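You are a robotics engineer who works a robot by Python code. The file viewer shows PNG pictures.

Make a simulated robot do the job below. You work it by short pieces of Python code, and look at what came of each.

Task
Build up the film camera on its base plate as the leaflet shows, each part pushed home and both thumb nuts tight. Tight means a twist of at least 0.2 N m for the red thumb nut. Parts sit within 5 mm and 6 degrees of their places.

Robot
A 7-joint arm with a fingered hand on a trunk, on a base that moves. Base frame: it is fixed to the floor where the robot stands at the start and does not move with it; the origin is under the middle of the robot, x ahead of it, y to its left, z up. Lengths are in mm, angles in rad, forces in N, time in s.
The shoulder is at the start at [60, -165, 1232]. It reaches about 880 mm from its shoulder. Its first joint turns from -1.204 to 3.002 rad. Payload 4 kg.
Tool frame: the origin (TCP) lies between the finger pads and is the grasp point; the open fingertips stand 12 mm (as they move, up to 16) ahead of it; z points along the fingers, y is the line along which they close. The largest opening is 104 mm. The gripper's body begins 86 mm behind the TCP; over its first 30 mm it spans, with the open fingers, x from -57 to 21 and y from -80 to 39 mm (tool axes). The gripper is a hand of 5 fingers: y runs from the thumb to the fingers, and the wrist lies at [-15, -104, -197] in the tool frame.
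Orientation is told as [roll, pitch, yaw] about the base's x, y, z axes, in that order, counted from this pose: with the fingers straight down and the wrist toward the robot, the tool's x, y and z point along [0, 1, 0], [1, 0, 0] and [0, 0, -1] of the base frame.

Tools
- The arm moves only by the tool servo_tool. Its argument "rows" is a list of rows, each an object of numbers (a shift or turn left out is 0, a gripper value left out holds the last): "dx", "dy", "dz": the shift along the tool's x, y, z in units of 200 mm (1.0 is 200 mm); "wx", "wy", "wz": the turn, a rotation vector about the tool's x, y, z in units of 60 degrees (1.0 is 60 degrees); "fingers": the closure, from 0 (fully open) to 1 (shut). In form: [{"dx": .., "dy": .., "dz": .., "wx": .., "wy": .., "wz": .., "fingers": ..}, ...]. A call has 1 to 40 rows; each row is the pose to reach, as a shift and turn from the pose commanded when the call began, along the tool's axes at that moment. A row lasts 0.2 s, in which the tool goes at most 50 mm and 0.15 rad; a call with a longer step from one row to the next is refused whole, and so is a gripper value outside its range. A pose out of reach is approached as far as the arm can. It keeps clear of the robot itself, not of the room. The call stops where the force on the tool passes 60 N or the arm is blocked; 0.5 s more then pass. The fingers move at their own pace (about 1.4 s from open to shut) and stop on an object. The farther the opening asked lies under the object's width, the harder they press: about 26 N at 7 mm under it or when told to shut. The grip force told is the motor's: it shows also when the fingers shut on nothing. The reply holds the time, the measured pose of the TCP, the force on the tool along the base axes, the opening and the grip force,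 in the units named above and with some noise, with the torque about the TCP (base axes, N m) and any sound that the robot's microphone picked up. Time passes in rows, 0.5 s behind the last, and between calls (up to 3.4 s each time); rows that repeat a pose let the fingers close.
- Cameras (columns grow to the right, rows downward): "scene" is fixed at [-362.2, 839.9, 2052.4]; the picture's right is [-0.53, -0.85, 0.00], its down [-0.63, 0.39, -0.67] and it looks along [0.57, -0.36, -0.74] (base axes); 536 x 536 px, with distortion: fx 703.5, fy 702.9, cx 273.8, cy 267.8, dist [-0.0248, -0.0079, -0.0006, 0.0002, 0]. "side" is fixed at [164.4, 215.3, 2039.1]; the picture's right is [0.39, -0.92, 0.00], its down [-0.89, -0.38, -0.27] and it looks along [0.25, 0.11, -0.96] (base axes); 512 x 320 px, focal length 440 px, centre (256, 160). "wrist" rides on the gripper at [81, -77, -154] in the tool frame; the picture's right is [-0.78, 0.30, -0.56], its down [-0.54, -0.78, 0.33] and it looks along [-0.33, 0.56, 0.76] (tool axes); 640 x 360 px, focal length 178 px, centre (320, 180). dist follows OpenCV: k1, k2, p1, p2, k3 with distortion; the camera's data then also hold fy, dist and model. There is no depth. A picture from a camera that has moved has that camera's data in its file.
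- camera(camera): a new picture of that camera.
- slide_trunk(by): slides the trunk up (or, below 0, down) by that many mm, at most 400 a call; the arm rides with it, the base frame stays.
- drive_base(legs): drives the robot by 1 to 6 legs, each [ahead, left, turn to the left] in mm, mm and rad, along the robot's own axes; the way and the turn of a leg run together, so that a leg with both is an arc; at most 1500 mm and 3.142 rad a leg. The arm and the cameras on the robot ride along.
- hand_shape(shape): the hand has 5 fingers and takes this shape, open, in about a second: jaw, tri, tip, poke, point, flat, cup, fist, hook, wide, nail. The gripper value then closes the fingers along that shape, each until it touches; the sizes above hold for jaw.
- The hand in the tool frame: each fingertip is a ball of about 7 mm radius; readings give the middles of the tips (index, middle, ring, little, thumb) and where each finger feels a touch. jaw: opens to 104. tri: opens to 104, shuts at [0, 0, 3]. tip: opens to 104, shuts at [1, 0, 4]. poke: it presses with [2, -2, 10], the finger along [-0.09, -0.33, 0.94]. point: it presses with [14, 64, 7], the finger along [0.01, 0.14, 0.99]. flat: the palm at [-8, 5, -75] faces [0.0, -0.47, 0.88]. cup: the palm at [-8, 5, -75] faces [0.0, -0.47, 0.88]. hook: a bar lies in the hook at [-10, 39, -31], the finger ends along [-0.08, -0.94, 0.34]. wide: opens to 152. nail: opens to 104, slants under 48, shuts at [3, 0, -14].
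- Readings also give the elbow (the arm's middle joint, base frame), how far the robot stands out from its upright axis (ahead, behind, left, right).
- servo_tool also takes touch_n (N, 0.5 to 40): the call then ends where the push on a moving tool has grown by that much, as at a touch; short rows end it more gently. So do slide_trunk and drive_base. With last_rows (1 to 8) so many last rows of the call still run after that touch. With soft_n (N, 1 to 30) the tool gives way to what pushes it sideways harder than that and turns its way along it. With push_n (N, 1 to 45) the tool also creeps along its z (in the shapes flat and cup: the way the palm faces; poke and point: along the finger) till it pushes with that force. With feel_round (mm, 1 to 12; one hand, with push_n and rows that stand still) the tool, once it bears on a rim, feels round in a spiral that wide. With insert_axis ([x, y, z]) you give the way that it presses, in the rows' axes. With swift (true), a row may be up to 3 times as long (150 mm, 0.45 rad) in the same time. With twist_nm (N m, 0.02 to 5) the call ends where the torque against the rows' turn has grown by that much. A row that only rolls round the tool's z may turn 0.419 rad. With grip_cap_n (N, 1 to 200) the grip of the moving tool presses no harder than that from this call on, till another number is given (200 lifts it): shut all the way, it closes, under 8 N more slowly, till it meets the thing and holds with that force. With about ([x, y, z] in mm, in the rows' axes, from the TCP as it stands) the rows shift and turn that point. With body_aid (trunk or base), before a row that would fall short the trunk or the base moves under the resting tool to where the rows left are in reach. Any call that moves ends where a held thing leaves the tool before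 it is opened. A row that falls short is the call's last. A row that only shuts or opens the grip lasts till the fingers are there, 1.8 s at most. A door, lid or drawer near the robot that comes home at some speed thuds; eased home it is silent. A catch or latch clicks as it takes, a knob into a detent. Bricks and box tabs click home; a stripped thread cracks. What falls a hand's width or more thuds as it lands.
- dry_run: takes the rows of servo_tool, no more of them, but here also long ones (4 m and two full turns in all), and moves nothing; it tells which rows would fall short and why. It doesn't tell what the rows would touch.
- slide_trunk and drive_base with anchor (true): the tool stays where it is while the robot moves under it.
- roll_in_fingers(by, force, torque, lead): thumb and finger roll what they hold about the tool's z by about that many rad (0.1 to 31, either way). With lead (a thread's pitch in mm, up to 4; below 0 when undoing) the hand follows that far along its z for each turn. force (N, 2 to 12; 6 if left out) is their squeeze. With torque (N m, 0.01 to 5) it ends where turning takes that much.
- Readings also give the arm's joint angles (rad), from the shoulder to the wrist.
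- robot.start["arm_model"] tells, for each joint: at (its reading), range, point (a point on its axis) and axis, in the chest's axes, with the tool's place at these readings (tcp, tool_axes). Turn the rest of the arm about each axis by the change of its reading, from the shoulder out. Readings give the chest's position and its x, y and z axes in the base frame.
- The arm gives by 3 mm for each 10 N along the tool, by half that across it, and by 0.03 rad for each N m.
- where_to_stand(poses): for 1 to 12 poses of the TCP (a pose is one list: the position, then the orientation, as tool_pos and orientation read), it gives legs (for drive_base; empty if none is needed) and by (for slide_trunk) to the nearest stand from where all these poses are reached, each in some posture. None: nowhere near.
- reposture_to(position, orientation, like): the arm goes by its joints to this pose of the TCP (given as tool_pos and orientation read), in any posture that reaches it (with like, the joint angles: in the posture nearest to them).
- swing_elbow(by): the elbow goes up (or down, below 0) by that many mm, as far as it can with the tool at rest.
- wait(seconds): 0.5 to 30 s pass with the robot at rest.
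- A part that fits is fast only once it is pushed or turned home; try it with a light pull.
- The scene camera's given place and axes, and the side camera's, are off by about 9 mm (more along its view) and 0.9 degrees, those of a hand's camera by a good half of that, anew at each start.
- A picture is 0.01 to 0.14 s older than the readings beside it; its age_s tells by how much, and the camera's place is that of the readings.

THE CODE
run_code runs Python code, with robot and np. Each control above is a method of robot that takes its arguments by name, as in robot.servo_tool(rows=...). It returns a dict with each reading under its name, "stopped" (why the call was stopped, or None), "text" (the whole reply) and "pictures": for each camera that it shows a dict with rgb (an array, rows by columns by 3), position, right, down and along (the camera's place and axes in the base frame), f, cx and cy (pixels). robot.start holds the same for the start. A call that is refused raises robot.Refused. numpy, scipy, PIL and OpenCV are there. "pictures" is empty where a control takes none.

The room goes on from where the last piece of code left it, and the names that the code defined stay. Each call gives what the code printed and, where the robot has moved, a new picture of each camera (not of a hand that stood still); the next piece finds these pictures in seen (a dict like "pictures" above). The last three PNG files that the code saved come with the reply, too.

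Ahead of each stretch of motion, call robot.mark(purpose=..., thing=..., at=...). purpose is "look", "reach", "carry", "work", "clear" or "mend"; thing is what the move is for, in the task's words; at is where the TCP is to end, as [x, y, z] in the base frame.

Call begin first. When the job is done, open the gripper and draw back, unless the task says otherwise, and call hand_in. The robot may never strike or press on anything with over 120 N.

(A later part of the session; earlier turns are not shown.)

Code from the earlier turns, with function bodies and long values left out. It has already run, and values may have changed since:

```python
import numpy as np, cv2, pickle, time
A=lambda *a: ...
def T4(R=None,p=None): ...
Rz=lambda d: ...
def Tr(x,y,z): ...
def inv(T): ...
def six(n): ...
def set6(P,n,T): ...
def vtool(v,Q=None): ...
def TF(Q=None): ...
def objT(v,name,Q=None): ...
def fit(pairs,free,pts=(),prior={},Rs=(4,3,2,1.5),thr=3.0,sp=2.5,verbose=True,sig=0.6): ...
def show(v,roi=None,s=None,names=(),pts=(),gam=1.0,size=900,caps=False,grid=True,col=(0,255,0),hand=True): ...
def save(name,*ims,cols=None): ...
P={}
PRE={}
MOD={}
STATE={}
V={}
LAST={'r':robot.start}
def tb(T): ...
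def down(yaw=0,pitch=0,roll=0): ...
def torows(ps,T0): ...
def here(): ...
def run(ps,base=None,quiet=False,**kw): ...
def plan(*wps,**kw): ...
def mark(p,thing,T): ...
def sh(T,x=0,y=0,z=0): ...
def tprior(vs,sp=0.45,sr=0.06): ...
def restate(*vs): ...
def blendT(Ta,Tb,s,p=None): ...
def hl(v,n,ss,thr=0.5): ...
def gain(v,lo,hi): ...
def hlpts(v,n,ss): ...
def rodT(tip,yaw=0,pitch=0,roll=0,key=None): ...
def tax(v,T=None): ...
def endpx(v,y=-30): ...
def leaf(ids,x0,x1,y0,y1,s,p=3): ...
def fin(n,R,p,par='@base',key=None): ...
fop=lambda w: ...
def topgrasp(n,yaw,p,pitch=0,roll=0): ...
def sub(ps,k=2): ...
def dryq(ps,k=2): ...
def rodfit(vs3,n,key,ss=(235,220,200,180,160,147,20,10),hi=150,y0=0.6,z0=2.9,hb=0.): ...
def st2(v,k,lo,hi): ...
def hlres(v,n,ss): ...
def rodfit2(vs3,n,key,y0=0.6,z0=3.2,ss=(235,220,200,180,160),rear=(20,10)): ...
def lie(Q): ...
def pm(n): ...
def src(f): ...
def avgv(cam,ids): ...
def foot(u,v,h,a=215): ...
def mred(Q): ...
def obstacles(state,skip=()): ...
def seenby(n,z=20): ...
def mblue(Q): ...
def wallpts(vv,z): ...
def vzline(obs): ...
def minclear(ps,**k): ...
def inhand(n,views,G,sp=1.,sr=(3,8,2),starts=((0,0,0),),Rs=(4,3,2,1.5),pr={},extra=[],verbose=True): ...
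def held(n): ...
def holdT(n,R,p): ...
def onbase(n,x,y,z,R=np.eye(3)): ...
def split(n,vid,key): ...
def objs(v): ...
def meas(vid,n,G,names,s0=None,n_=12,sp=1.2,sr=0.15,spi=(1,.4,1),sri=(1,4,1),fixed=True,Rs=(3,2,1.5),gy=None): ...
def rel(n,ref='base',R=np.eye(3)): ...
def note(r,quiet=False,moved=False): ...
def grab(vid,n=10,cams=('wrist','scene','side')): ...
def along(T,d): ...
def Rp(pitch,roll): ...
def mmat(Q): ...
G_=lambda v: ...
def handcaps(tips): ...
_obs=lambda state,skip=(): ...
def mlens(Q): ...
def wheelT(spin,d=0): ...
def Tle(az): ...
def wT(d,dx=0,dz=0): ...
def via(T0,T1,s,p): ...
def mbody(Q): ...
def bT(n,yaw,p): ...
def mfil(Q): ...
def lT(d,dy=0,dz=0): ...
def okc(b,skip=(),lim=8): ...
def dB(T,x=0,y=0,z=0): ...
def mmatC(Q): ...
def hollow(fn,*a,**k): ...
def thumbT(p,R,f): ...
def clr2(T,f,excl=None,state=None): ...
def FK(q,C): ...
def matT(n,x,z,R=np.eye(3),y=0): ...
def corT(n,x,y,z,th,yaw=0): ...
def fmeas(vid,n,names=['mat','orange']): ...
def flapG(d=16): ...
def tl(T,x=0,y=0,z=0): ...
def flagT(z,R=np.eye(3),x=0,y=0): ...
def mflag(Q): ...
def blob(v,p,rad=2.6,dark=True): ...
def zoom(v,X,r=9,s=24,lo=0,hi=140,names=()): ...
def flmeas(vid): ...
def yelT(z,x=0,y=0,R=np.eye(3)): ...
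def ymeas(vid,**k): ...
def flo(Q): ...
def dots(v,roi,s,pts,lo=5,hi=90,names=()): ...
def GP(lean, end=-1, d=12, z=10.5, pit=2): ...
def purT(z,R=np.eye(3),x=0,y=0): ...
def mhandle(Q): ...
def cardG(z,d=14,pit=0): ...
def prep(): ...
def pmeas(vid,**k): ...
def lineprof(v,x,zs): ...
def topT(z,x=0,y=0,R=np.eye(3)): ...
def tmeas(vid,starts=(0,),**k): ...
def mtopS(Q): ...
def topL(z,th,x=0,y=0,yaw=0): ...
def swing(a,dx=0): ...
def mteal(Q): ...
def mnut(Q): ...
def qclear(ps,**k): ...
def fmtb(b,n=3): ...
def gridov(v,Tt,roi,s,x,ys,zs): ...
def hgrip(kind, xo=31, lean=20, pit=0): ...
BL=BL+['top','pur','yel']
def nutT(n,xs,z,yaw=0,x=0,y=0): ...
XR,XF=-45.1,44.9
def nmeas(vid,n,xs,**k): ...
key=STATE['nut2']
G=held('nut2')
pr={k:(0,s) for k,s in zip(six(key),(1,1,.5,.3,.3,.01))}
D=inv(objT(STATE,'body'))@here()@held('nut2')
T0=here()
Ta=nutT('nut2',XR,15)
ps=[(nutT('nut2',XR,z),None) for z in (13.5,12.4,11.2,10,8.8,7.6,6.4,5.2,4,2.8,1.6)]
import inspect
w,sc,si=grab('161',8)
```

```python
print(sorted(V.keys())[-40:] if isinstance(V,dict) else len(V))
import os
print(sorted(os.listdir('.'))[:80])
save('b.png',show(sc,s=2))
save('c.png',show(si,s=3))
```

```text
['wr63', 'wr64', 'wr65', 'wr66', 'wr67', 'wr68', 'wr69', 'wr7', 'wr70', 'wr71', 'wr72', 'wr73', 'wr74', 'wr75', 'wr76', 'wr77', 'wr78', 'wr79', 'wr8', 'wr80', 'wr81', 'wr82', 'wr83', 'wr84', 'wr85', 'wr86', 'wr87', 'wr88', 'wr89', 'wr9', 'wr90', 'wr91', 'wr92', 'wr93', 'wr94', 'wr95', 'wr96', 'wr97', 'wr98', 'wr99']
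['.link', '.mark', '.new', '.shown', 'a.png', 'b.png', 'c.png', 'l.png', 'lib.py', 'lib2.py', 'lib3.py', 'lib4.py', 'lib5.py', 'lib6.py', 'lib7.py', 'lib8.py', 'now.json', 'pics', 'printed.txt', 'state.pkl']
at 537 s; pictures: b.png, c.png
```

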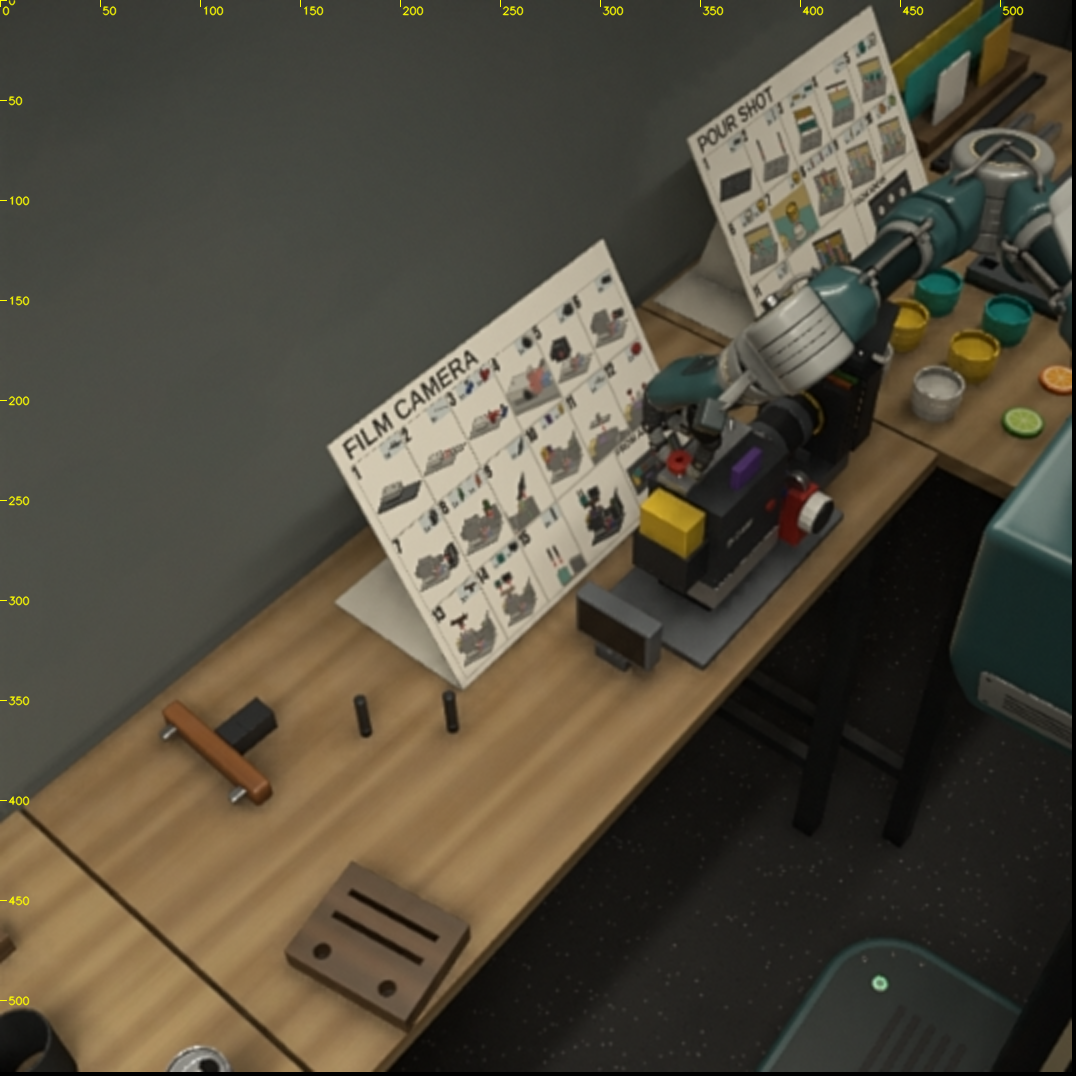

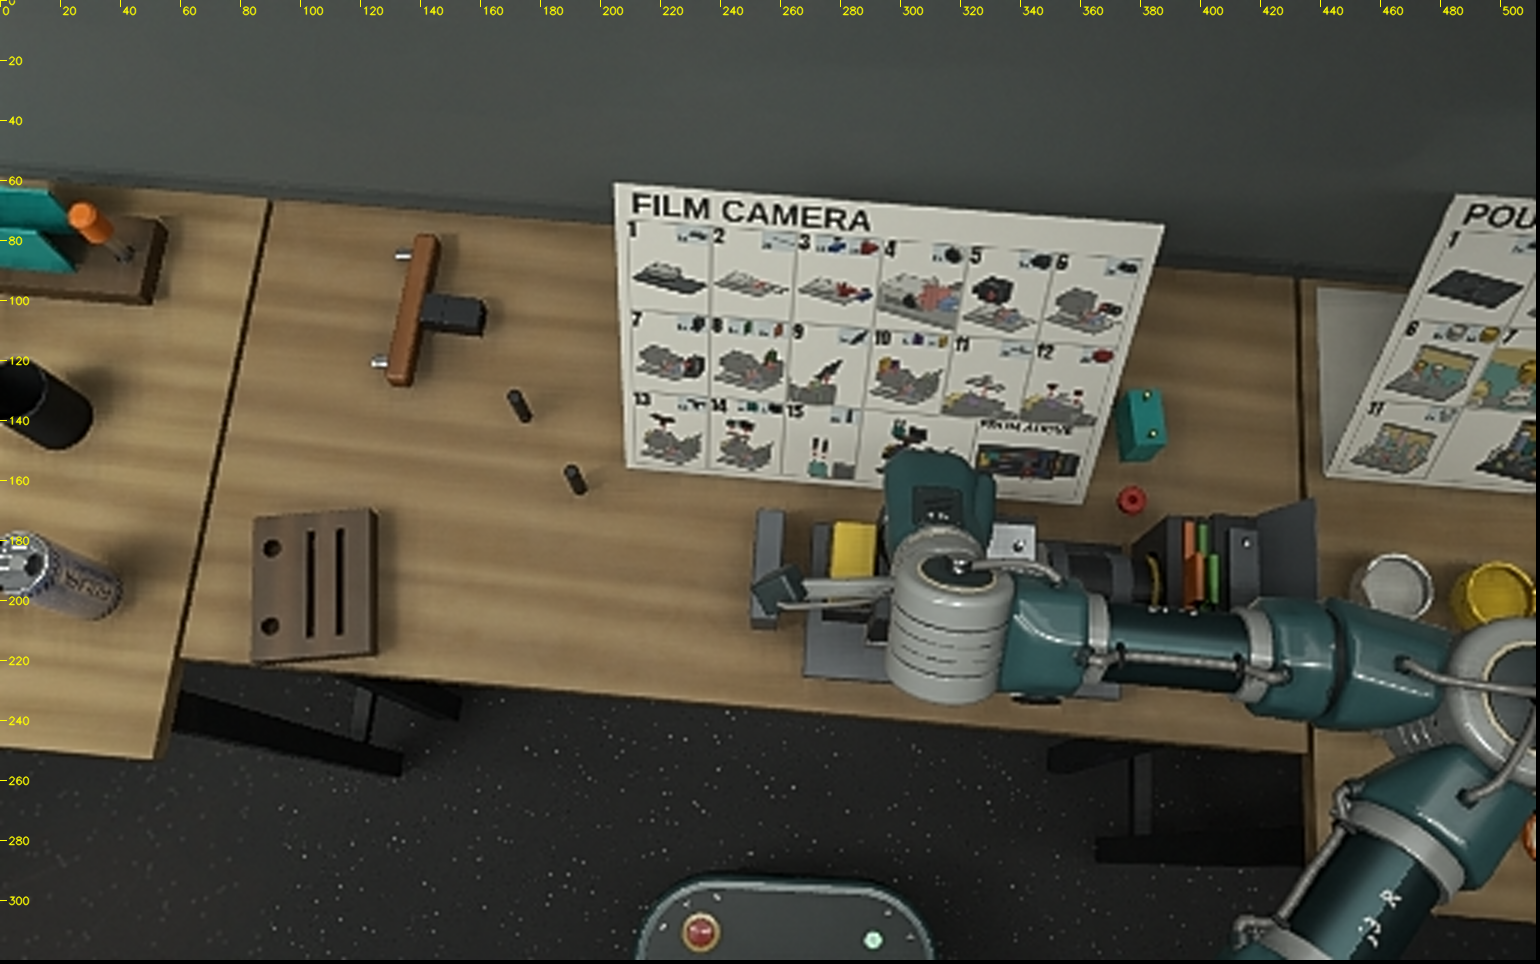

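```python
import re
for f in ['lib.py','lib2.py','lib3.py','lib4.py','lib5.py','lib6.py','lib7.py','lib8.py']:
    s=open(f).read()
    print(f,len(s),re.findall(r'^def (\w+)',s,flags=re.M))
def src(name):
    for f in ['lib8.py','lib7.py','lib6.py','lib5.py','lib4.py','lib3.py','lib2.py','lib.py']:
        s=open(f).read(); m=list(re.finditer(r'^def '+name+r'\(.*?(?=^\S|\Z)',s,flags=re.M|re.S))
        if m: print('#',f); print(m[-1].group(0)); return
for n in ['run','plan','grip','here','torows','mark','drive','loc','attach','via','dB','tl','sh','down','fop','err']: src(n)
```

```text
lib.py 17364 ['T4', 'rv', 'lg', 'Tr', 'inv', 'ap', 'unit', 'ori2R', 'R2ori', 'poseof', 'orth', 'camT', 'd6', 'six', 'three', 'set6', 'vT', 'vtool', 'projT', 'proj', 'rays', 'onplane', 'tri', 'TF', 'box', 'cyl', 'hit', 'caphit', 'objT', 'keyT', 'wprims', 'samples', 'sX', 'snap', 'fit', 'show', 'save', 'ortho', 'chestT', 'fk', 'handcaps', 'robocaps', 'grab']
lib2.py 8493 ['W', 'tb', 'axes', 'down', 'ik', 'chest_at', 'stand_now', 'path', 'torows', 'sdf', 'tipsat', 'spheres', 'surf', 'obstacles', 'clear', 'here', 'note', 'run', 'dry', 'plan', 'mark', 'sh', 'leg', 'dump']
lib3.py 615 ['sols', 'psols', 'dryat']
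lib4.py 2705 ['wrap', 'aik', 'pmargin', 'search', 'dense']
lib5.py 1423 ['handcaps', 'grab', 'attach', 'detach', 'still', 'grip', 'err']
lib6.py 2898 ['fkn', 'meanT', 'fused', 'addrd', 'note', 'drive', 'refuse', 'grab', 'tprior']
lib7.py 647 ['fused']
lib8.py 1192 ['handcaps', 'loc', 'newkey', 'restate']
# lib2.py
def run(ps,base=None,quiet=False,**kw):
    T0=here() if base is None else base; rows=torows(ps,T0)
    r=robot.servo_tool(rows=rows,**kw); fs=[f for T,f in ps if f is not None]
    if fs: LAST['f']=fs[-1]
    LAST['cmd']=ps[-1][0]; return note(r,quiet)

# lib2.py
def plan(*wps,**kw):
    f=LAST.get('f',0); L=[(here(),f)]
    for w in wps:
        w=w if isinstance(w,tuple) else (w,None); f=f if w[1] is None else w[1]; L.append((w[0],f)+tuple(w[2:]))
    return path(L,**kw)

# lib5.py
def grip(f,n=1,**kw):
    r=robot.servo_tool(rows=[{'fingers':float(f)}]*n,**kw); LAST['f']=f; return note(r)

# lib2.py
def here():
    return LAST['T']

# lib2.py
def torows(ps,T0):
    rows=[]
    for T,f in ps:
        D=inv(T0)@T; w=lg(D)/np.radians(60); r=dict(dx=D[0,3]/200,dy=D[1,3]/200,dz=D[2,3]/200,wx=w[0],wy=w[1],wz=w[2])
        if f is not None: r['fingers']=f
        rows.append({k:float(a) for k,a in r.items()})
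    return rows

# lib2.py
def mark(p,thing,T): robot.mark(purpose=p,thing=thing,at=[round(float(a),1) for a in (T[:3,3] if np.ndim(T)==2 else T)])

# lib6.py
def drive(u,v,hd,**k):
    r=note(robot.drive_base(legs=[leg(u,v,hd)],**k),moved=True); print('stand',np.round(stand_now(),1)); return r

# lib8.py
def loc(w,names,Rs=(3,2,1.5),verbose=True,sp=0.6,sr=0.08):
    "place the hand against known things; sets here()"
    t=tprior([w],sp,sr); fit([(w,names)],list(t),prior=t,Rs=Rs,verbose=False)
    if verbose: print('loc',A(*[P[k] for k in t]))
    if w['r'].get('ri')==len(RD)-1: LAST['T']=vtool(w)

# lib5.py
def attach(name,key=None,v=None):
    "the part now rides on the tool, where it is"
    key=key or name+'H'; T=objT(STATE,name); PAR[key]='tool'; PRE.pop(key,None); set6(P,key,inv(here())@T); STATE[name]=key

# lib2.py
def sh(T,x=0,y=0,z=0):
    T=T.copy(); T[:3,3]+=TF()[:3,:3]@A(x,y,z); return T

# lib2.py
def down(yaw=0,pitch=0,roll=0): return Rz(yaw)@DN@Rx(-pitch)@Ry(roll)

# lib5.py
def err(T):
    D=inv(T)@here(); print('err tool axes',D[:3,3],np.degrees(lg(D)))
at 537 s; pictures: none, as the robot has not moved
```

```python
G=held('nut2'); print(G)
T0=here(); N0=T0@G
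def about(T,N,a,dz=0):
    "turn the tool T by a deg clockwise from above about the upright through N"
    p=tb(N)[:3,3]; Tt=tb(T); M=Tr(*p)@T4(Rz(-a),(0,0,-dz))@Tr(*-p); return TF()@M@Tt
print(np.allclose(about(T0,N0,0),T0))
ps=[(about(T0,N0,a),None) for a in np.linspace(6,60,10)]
print(fmtb(qclear([(T,0.8) for T,_ in ps],held='nut2',skip=('nut2',))))
print(dryq(ps,1))
print(torows(ps,T0)[-1])
```

```text
[[-1.   -0.    0.01 -1.03]
 [-0.    1.    0.01 -0.01]
 [-0.01  0.01 -1.   11.9 ]
 [ 0.    0.    0.    1.  ]]
True
body* 1(HELD), body 6(idx), top 12(idx)
OK
{'dx': -0.0023294363871428202, 'dy': 0.004798108091407301, 'dz': 4.192449278548338e-05, 'wx': 0.0029197286496730475, 'wy': -0.007319941120473142, 'wz': 0.999968946341138}
at 537 s; pictures: scene, wrist, side
```

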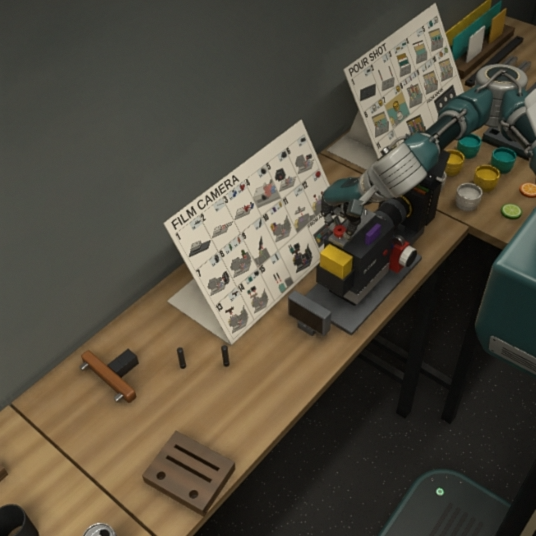

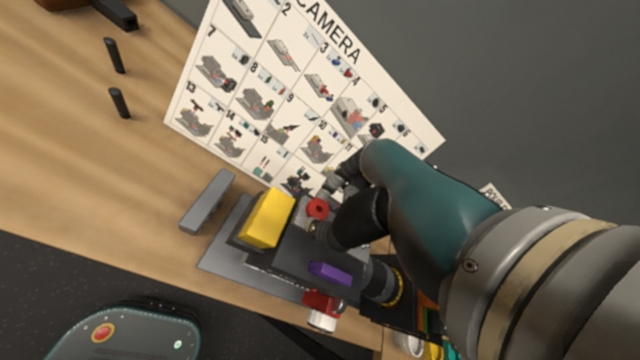

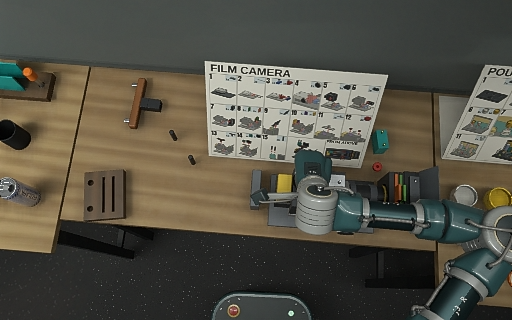

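```python
T0=here(); N0=T0@held('nut2')
ps=[(about(T0,N0,a),None) for a in np.linspace(5,50,10)]
mark('work','rear red thumb nut',ps[-1][0])
r=run(ps,push_n=2.5,twist_nm=0.15)
print(r['text'])
w,sc,si=nmeas('162','nut2',XR,sri=(2,3,.01))
```

```text
t 539.6 stop:None | tcp [-44.7  14.8 202.4] F [1.8 0.9 1.5] M [ 0.02 -0.05  0.01] open 17.3 grip 7.1 {'touch': [[0.0, 12.0, 3.8], None, None, None, [1.0, -10.5, 3.1]]}
t: 539.6
tool_pos: [423.9, 214.6, 1064.5]
orientation: [0.001, -0.008, -0.566]
force: [1.4, -1.4, 1.5]
ft_torque: [-0.04, -0.03, 0.01]
opening: 17.3
grasp_force: 7.1
shape: tip
fingertips: [[0.0, 16.9, 4.0], [-7.7, -3.5, -59.6], [-25.2, -4.9, -66.3], [-36.9, -5.8, -70.8], [-1.0, -16.7, 2.8]]
touch: [[0.0, 12.0, 3.8], -, -, -, [1.0, -10.5, 3.1]]
joint angles: [1.574, 0.476, -1.634, 2.072, 1.129, -2.037, 2.428]
elbow: [423.3, -45.4, 1282.5]
joints allow a turn about the tool's z of: [1.047, -5.236]
trunk travel left (down, up): [-775.0, 135.0]
robot x, y, heading: [-32.9, 106.8, 0.354]
stands out: [504.0, 240.0, 240.0, 367.0]
chest position: [-27.8, 109.4, 1279.3]
chest axes: [[0.9378, 0.3471, -0.0026], [-0.3471, 0.9378, 0.002], [0.0031, -0.001, 1.0]]
loc [ 0.84  0.07  0.19 -0.03  0.02 -0.26] inhand [-1.15  0.61 -0.5   0.07 -0.27 -0.  ]
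nut-stud [ 0.88 -0.45  5.98] axis [-0.44  0.37]
at 540 s; pictures: scene, wrist, side, a.png
```

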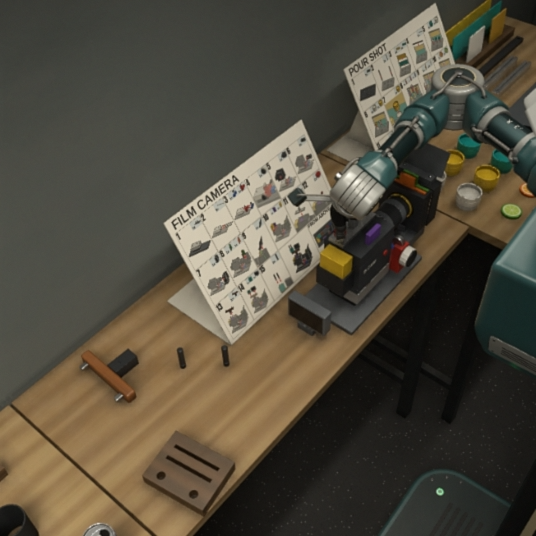

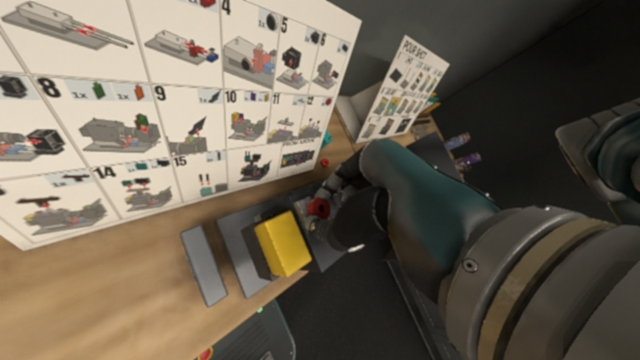

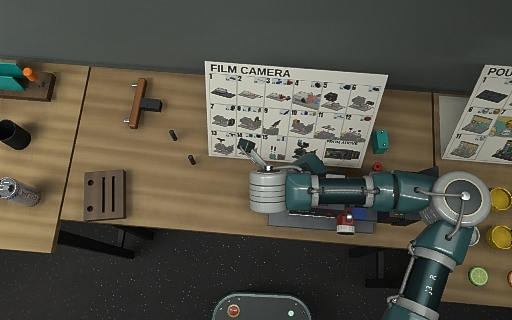

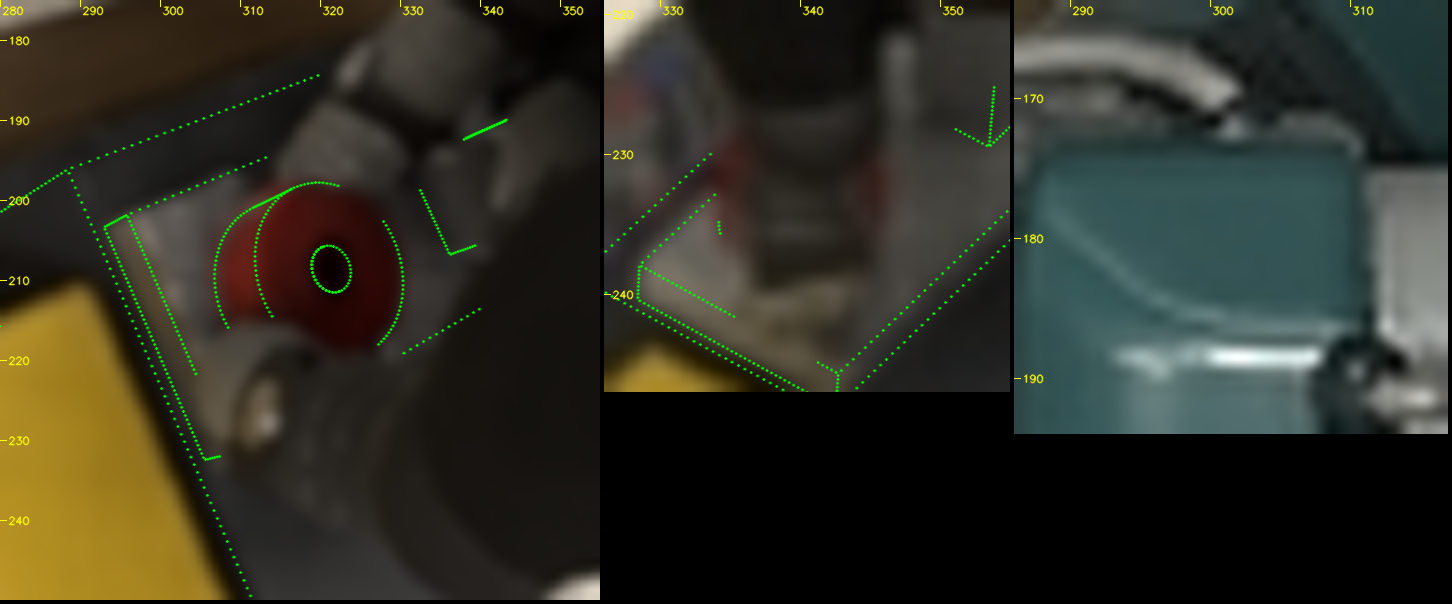

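```python
mark('work','rear red thumb nut',sh(here(),z=-1.5))
r=note(robot.roll_in_fingers(by=6.28,lead=1.5,torque=0.28))
print(r['text'])
```

```text
t 560.1 stop:None | tcp [-45.6  15.4 200.1] F [0.5 0.2 0.8] M [ 0.03 -0.01 -0.03] open 21.8 grip 0.0 {'fingers rolled': 6.336, 'strokes': 10}
t: 560.1
tool_pos: [423.9, 214.9, 1062.7]
orientation: [0.003, -0.007, -0.564]
force: [0.3, -0.4, 0.8]
ft_torque: [0.0, -0.03, -0.03]
opening: 21.8
grasp_force: 0.0
shape: tip
fingertips: [[7.7, 19.5, 3.8], [-8.1, -2.8, -52.6], [-24.8, -6.9, -59.1], [-35.9, -7.2, -66.7], [-7.7, -18.5, 3.1]]
joint angles: [1.571, 0.478, -1.635, 2.073, 1.126, -2.033, 2.428]
elbow: [422.7, -44.6, 1276.1]
trunk travel left (down, up): [-775.0, 135.0]
robot x, y, heading: [-32.9, 106.8, 0.354]
stands out: [504.0, 240.0, 240.0, 367.0]
chest position: [-27.0, 110.4, 1280.2]
chest axes: [[0.9378, 0.3472, -0.0026], [-0.3472, 0.9378, 0.0017], [0.0031, -0.0007, 1.0]]
fingers rolled: 6.336
strokes: 10
at 560 s; pictures: scene, wrist, side
```

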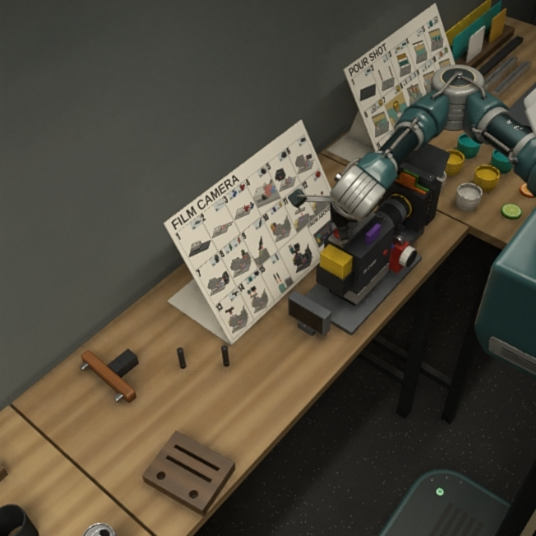

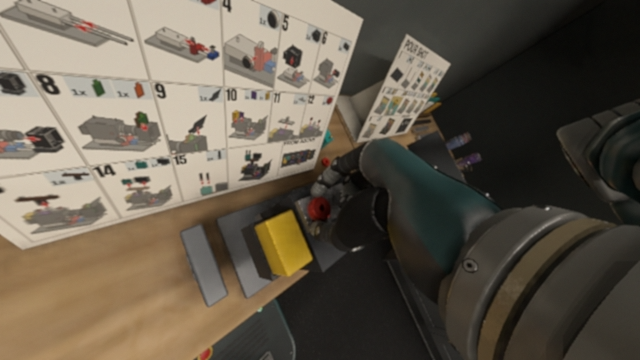

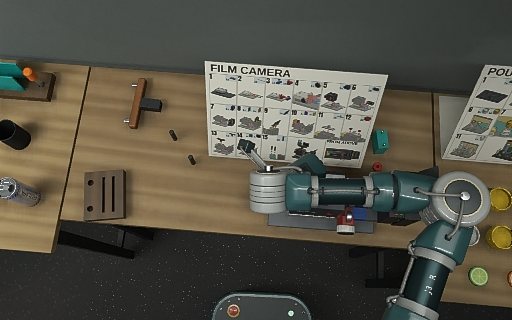

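```python
LAST['f']=fop(21.8) if callable(fop) else LAST['f']
def nz(vid,n,xs,z0,n_=14):
    w,sc,si=grab(vid,n_); key=n+'S'+vid
    fin(n,np.eye(3),(xs,17.9,115.8+z0),par='@body',key=key); restate(w,sc,si)
    t=tprior([w],1.2,0.15); pr=dict(t); ks=six(key); pr.update({ks[0]:(P[ks[0]],.3),ks[1]:(P[ks[1]],.3),ks[2]:(P[ks[2]],3)})
    fit([(w,BL+['mat','orange','flag',n]),(sc,[n])],list(pr),prior=pr,Rs=(2,1.5,1.2),sp=1.8,verbose=False)
    LAST['T']=vtool(w); print('loc',A(*[P[k] for k in t])); print('nut',A(*[P[k] for k in ks[:3]])-A(xs,17.9,115.8),'tcp',(inv(objT(STATE,'body'))@here())[:3,3]-A(xs,17.9,115.8))
    save('a.png',show(gain(w,0,150),(285,175,355,245),s=10,names=[n,'body','top']),show(gain(w,0,150),(285,175,355,245),s=10),show(gain(sc,0,160),n,size=500,names=[n,'body','top']))
    return w,sc,si
w,sc,si=nz('163','nut2',XR,4.5)
```

```text
loc [ 0.35 -0.05  0.33 -0.04  0.01 -0.34]
nut [0.1 0.  5.9] tcp [-1.09  0.33 15.14]
at 560 s; pictures: a.png
```

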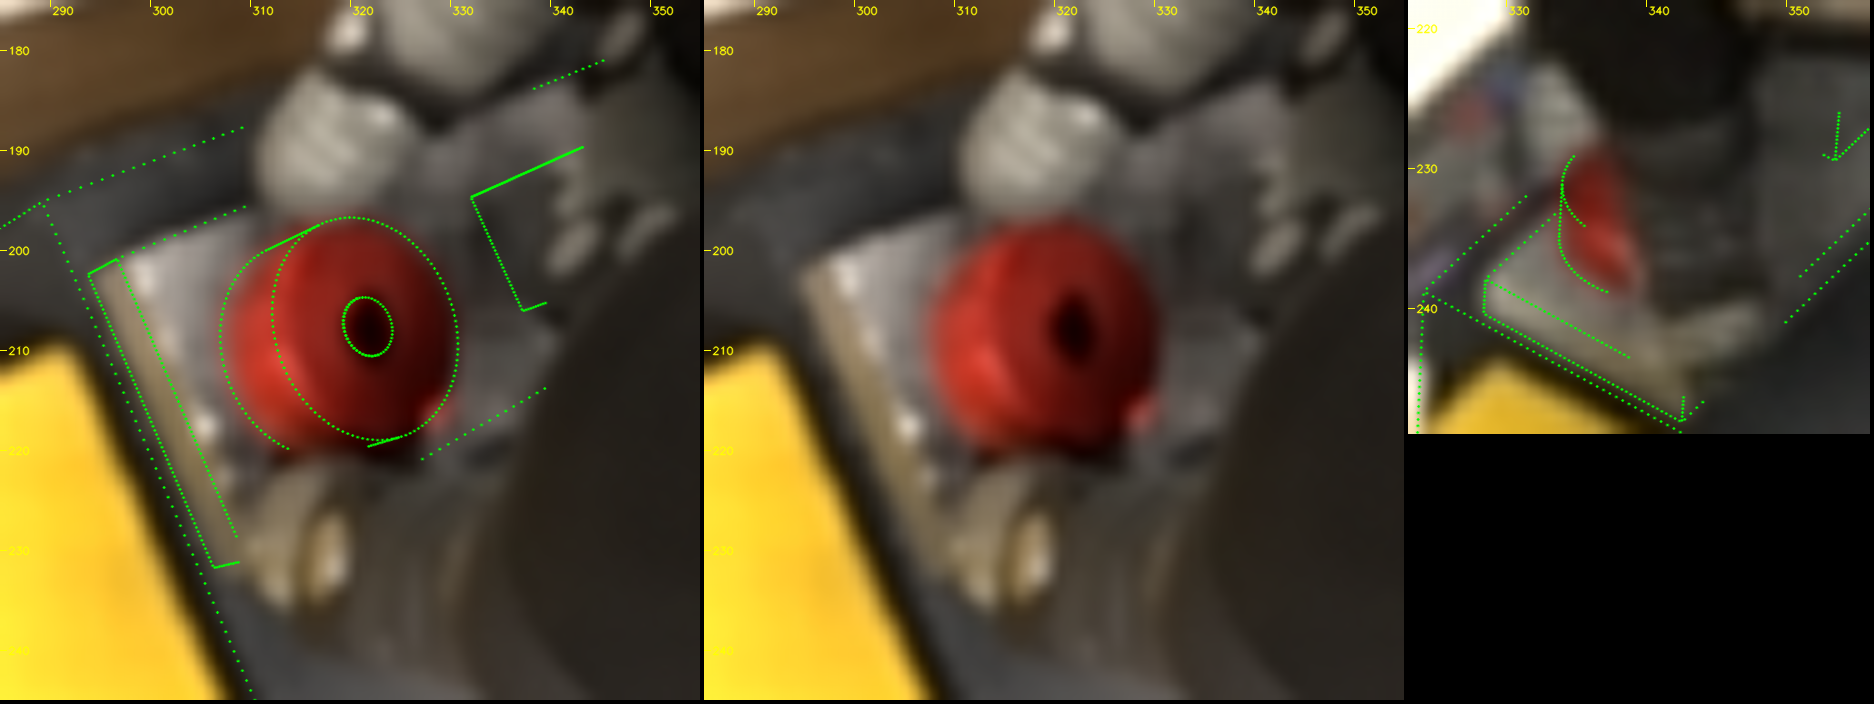

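```python
def nzfit(vid,n,xs,z0,xy=0.02):
    w=V['wr'+vid]; key=n+'S'+vid; old=STATE[n]
    fin(n,np.eye(3),(xs,17.9,115.8+z0),par='@body',key=key); restate(w)
    t=tprior([w],1.2,0.15); pr=dict(t); ks=six(key); pr.update({ks[0]:(P[ks[0]],xy),ks[1]:(P[ks[1]],xy),ks[2]:(P[ks[2]],5)})
    fit([(w,BL+['mat','orange','flag',n])],list(pr),prior=pr,Rs=(2,1.5,1.2),sp=1.8,verbose=False)
    print(vid,'loc',A(*[P[k] for k in t]),'nut',A(*[P[k] for k in ks[:3]])-A(xs,17.9,115.8)); STATE[n]=old
for vid in ['162','163']: nzfit(vid,'nut2',XR,5)
# direct: hole centroid against plate corner
def crop(v,roi,s=12): 
    x0,y0,x1,y1=roi; import cv2
    return cv2.resize(np.clip(v['rgb'][y0:y1,x0:x1].astype(float)*1.8,0,255).astype(np.uint8),None,fx=s,fy=s,interpolation=cv2.INTER_CUBIC)
save('a.png',show(gain(V['wr162'],0,110),(285,185,345,240),s=14),show(gain(V['wr163'],0,110),(285,185,345,240),s=14))
```

```text
162 loc [ 0.92  0.08  0.14 -0.02 -0.   -0.25] nut [ 0.   -0.    7.33]
163 loc [ 0.32 -0.04  0.36 -0.04  0.02 -0.35] nut [0.   0.   5.91]
at 560 s; pictures: a.png
```

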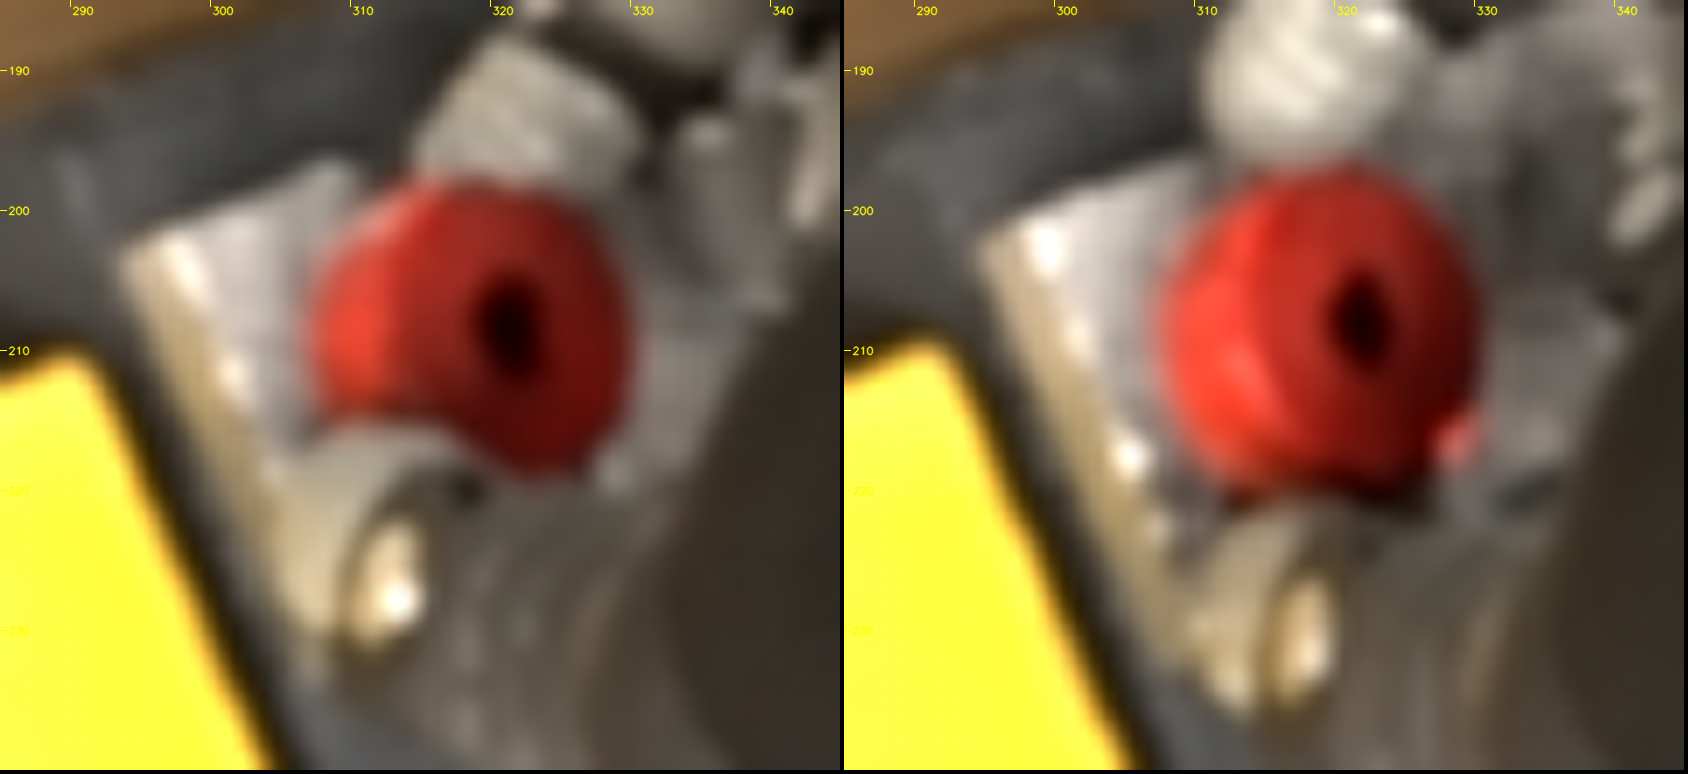

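```python
mark('work','rear red thumb nut',sh(here(),z=-2))
r=note(robot.roll_in_fingers(by=18.8,lead=0.7,torque=0.28))
print(r['text'])
w,sc,si=nz('164','nut2',XR,2.0)
```

```text
t 637.0 stop:None | tcp [-42.2  35.  196. ] F [ 2.   2.3 11.2] M [-0.03 -0.46  0.07] open 58.9 grip 0.0 {'mean force': [0.06, 2.34, 8.99], 'touch': [[-2.9, 40.9, 11.5], None, None, None, None], 'fingers rolled': 16.458, 'strokes': 22}
t: 637.0
tool_pos: [443.6, 218.0, 1059.3]
orientation: [0.009, -0.026, -1.246]
force: [2.8, -1.2, 11.2]
mean force: [0.06, 2.34, 8.99]
ft_torque: [-0.45, -0.12, 0.07]
opening: 58.9
grasp_force: 0.0
shape: tip
fingertips: [[-0.2, 36.6, 4.1], [-9.2, -3.1, -47.2], [-25.1, -7.2, -55.0], [-36.7, -7.7, -62.3], [0.1, -31.6, 3.1]]
touch: [[-2.9, 40.9, 11.5], -, -, -, -]
joint angles: [1.716, 0.326, -1.81, 1.73, 1.552, -2.023, 2.964]
elbow: [418.4, 1.9, 1316.8]
trunk travel left (down, up): [-770.0, 140.0]
robot x, y, heading: [-32.8, 106.4, 0.352]
stands out: [513.0, 240.0, 240.0, 322.0]
chest position: [-28.7, 111.3, 1274.7]
chest axes: [[0.9383, 0.3457, -0.0021], [-0.3457, 0.9383, 0.0015], [0.0025, -0.0007, 1.0]]
fingers rolled: 16.458
strokes: 22
loc [ 0.09  1.33  0.31  0.02  0.02 -0.16]
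nut [ 0.13 -0.07  4.13] tcp [ 3.42 20.39 11.13]
at 637 s; pictures: scene, wrist, side, a.png
```

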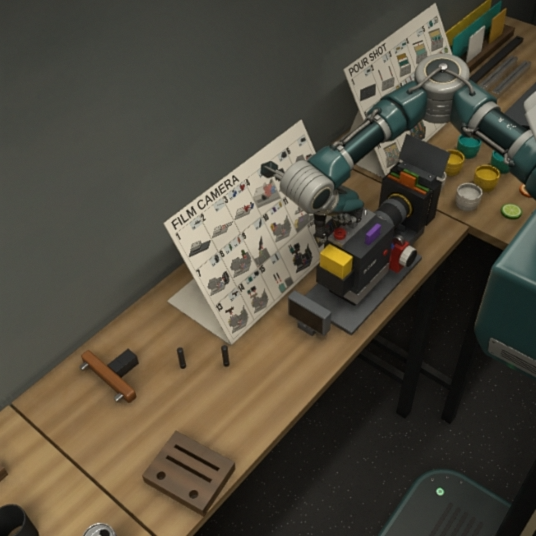

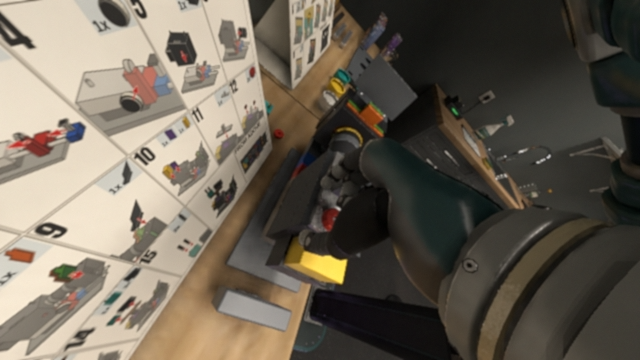

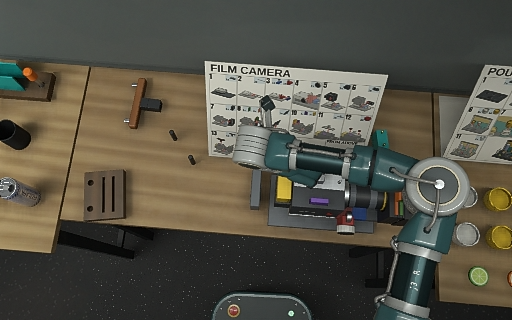

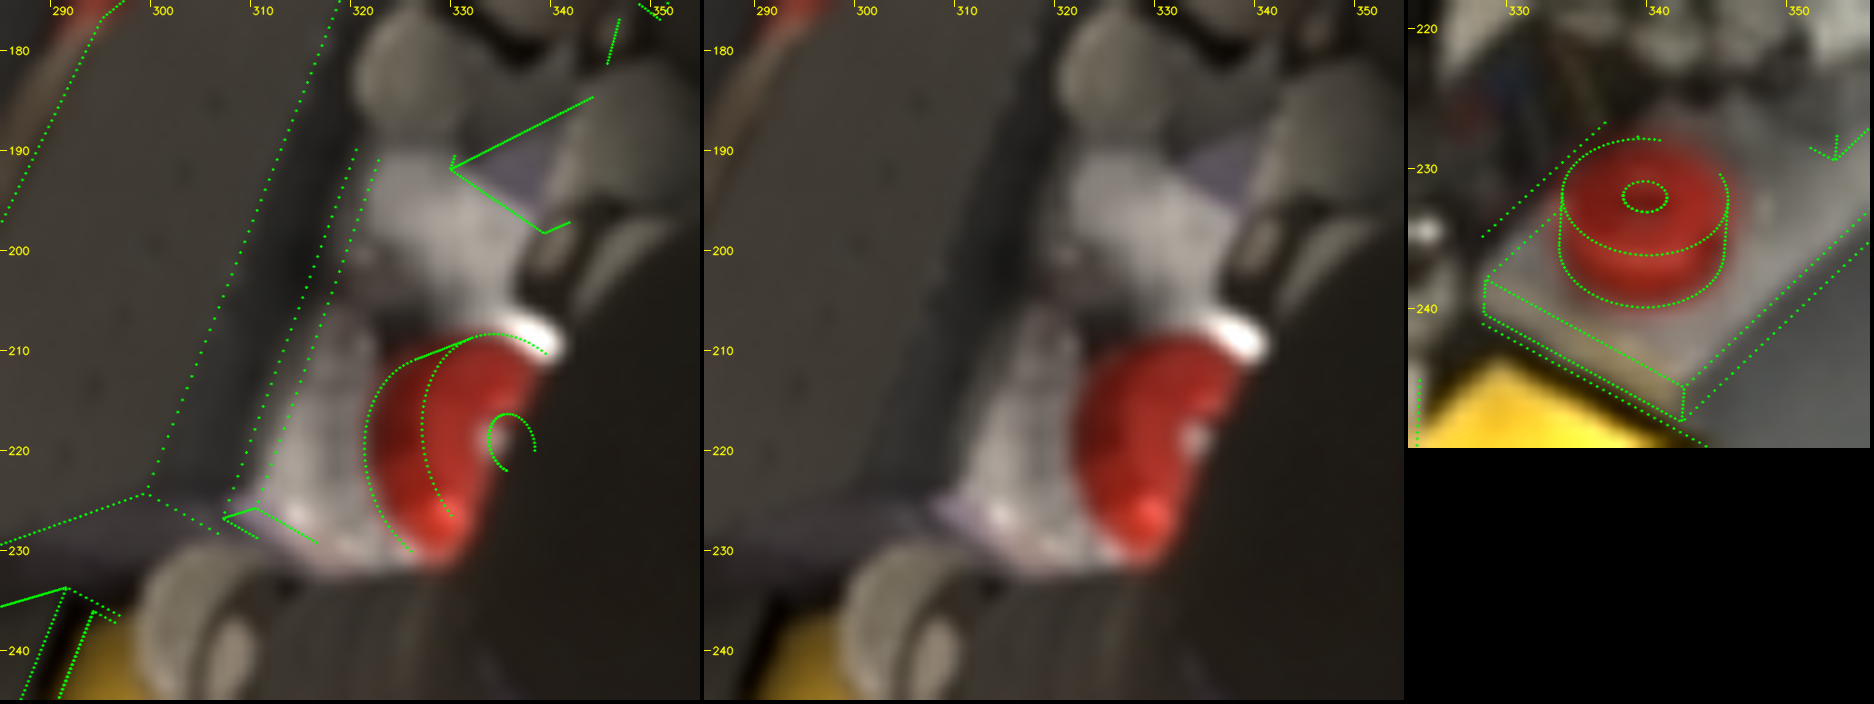

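```python
print({k:v for k,v in r.items() if k not in ('pictures','text')})
print(MOD['nut2']); print(MOD['top']); print(MOD['body'])
save('a.png',show(gain(sc,0,200),(315,210,365,255),s=18),show(gain(sc,0,200),(315,210,365,255),s=18,names=['nut2','top','body']))
save('b.png',show(gain(w,0,150),(270,130,400,290),s=7))
```

```text
{'stopped': None, 't': 637.0, 'tool_pos': [443.6, 218.0, 1059.3], 'orientation': [0.009, -0.026, -1.246], 'force': [2.8, -1.2, 11.2], 'mean force': [0.06, 2.34, 8.99], 'ft_torque': [-0.45, -0.12, 0.07], 'opening': 58.9, 'grasp_force': 0.0, 'shape': 'tip', 'fingertips': [[-0.2, 36.6, 4.1], [-9.2, -3.1, -47.2], [-25.1, -7.2, -55.0], [-36.7, -7.7, -62.3], [0.1, -31.6, 3.1]], 'touch': [[-2.9, 40.9, 11.5], None, None, None, None], 'joint angles': [1.716, 0.326, -1.81, 1.73, 1.552, -2.023, 2.964], 'elbow': [418.4, 1.9, 1316.8], 'trunk travel left (down, up)': [-770.0, 140.0], 'robot x, y, heading': [-32.8, 106.4, 0.352], 'stands out': [513.0, 240.0, 240.0, 322.0], 'chest position': [-28.7, 111.3, 1274.7], 'chest axes': [[0.9383, 0.3457, -0.0021], [-0.3457, 0.9383, 0.0015], [0.0025, -0.0007, 1.0]], 'fingers rolled': 16.458, 'strokes': 22, 'ri': 206}
<function mnut at 0x7f1cee854ea0>
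<function m_top at 0x7f1cee81f2e0>
<function mbody at 0x7f1cee8540e0>
at 637 s; pictures: a.png, b.png
```

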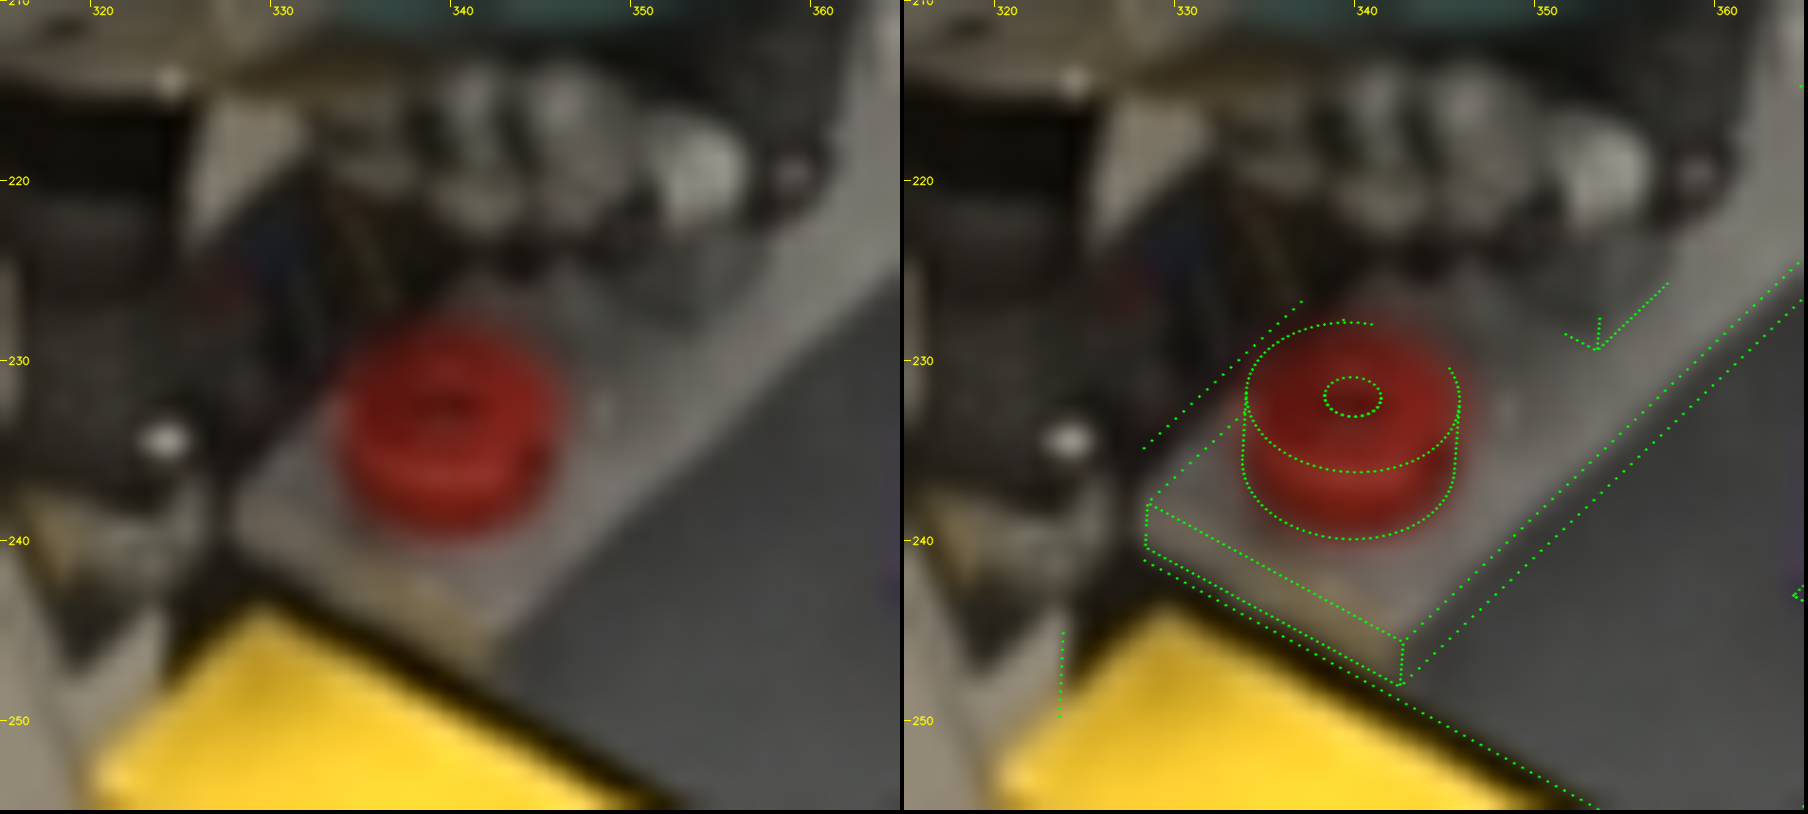

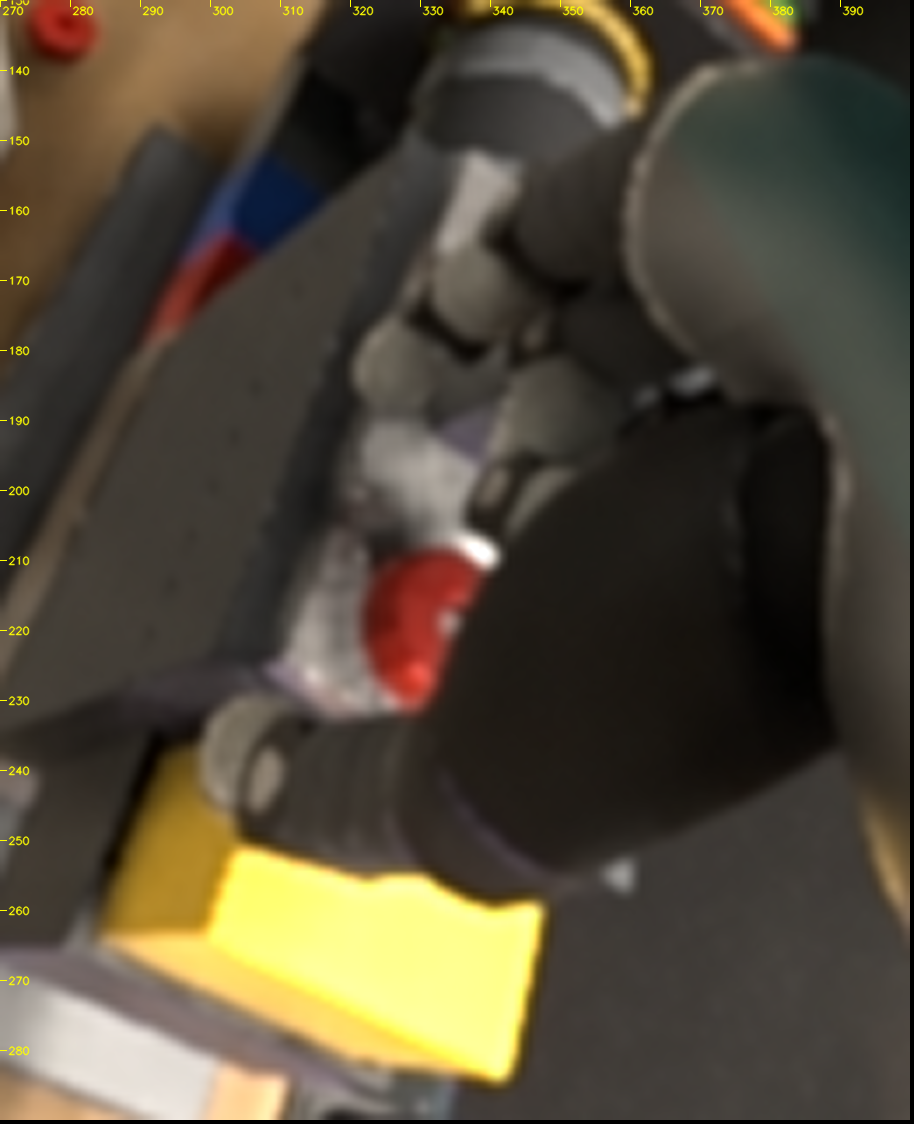

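```python
LAST['f']=fop(58.9); print(LAST['f'],fop(34),fop(40))
BT=objT(STATE,'body')
def overS(xs,z,yaw,x=0,y=0): return BT@T4(down(yaw),(xs+x,17.9+y,115.8+z))
T0=here(); print(inv(BT)@T0)
Ta=sh(T0,z=6); Tb=overS(XR,26,-55,1,9); Tc=overS(XR,24,-10); Td=overS(XR,19,10)
ps=plan((Ta,fop(58.9),8),(Tb,fop(46),12),(Tc,fop(38),12),(Td,fop(36),10))
print(len(ps)); print(fmtb(qclear(ps[1:],lim=14)))
for p in ps: print(np.round((inv(BT)@p[0])[:3,3]-A(XR,17.9,115.8),1),round(p[1],2),fmtb(qclear([p],lim=8)))
```

```text
0.43365384615384617 0.6730769230769231 0.6153846153846154
[[ -0.01   1.     0.03 -41.68]
 [  1.     0.01   0.01  38.29]
 [  0.01   0.03  -1.   126.93]
 [  0.     0.     0.     1.  ]]
16
nut2 6(idx), top 7(idx), body 13(idx)
[ 3.3 20.1 12.9] 0.44 top 3(idx)
[ 3.1 18.8 17. ] 0.45 top 7(idx)
[ 2.6 16.8 19.8] 0.47 
[ 2.1 14.4 21.8] 0.5 
[ 1.6 12.  23.6] 0.53 
[ 1.2  9.8 25. ] 0.55 nut2 8(thumb)
[ 0.9  7.9 25.5] 0.57 nut2 7(thumb)
[ 0.7  6.4 25.4] 0.58 nut2 7(thumb)
[ 0.5  4.9 25.1] 0.59 nut2 7(thumb)
[ 0.4  3.4 24.7] 0.61 nut2 7(thumb)
[ 0.2  2.  24.4] 0.62 nut2 7(thumb)
[ 0.1  0.8 23.7] 0.63 nut2 8(thumb)
[ 0.   0.2 22.5] 0.64 nut2 7(idx)
[ 0.   0.  20.8] 0.65 nut2 6(idx)
[ 0.   0.  19.5] 0.65 nut2 6(idx)
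[ 0. -0. 19.] 0.65 nut2 6(idx)
at 637 s; pictures: none, as the robot has not moved
```

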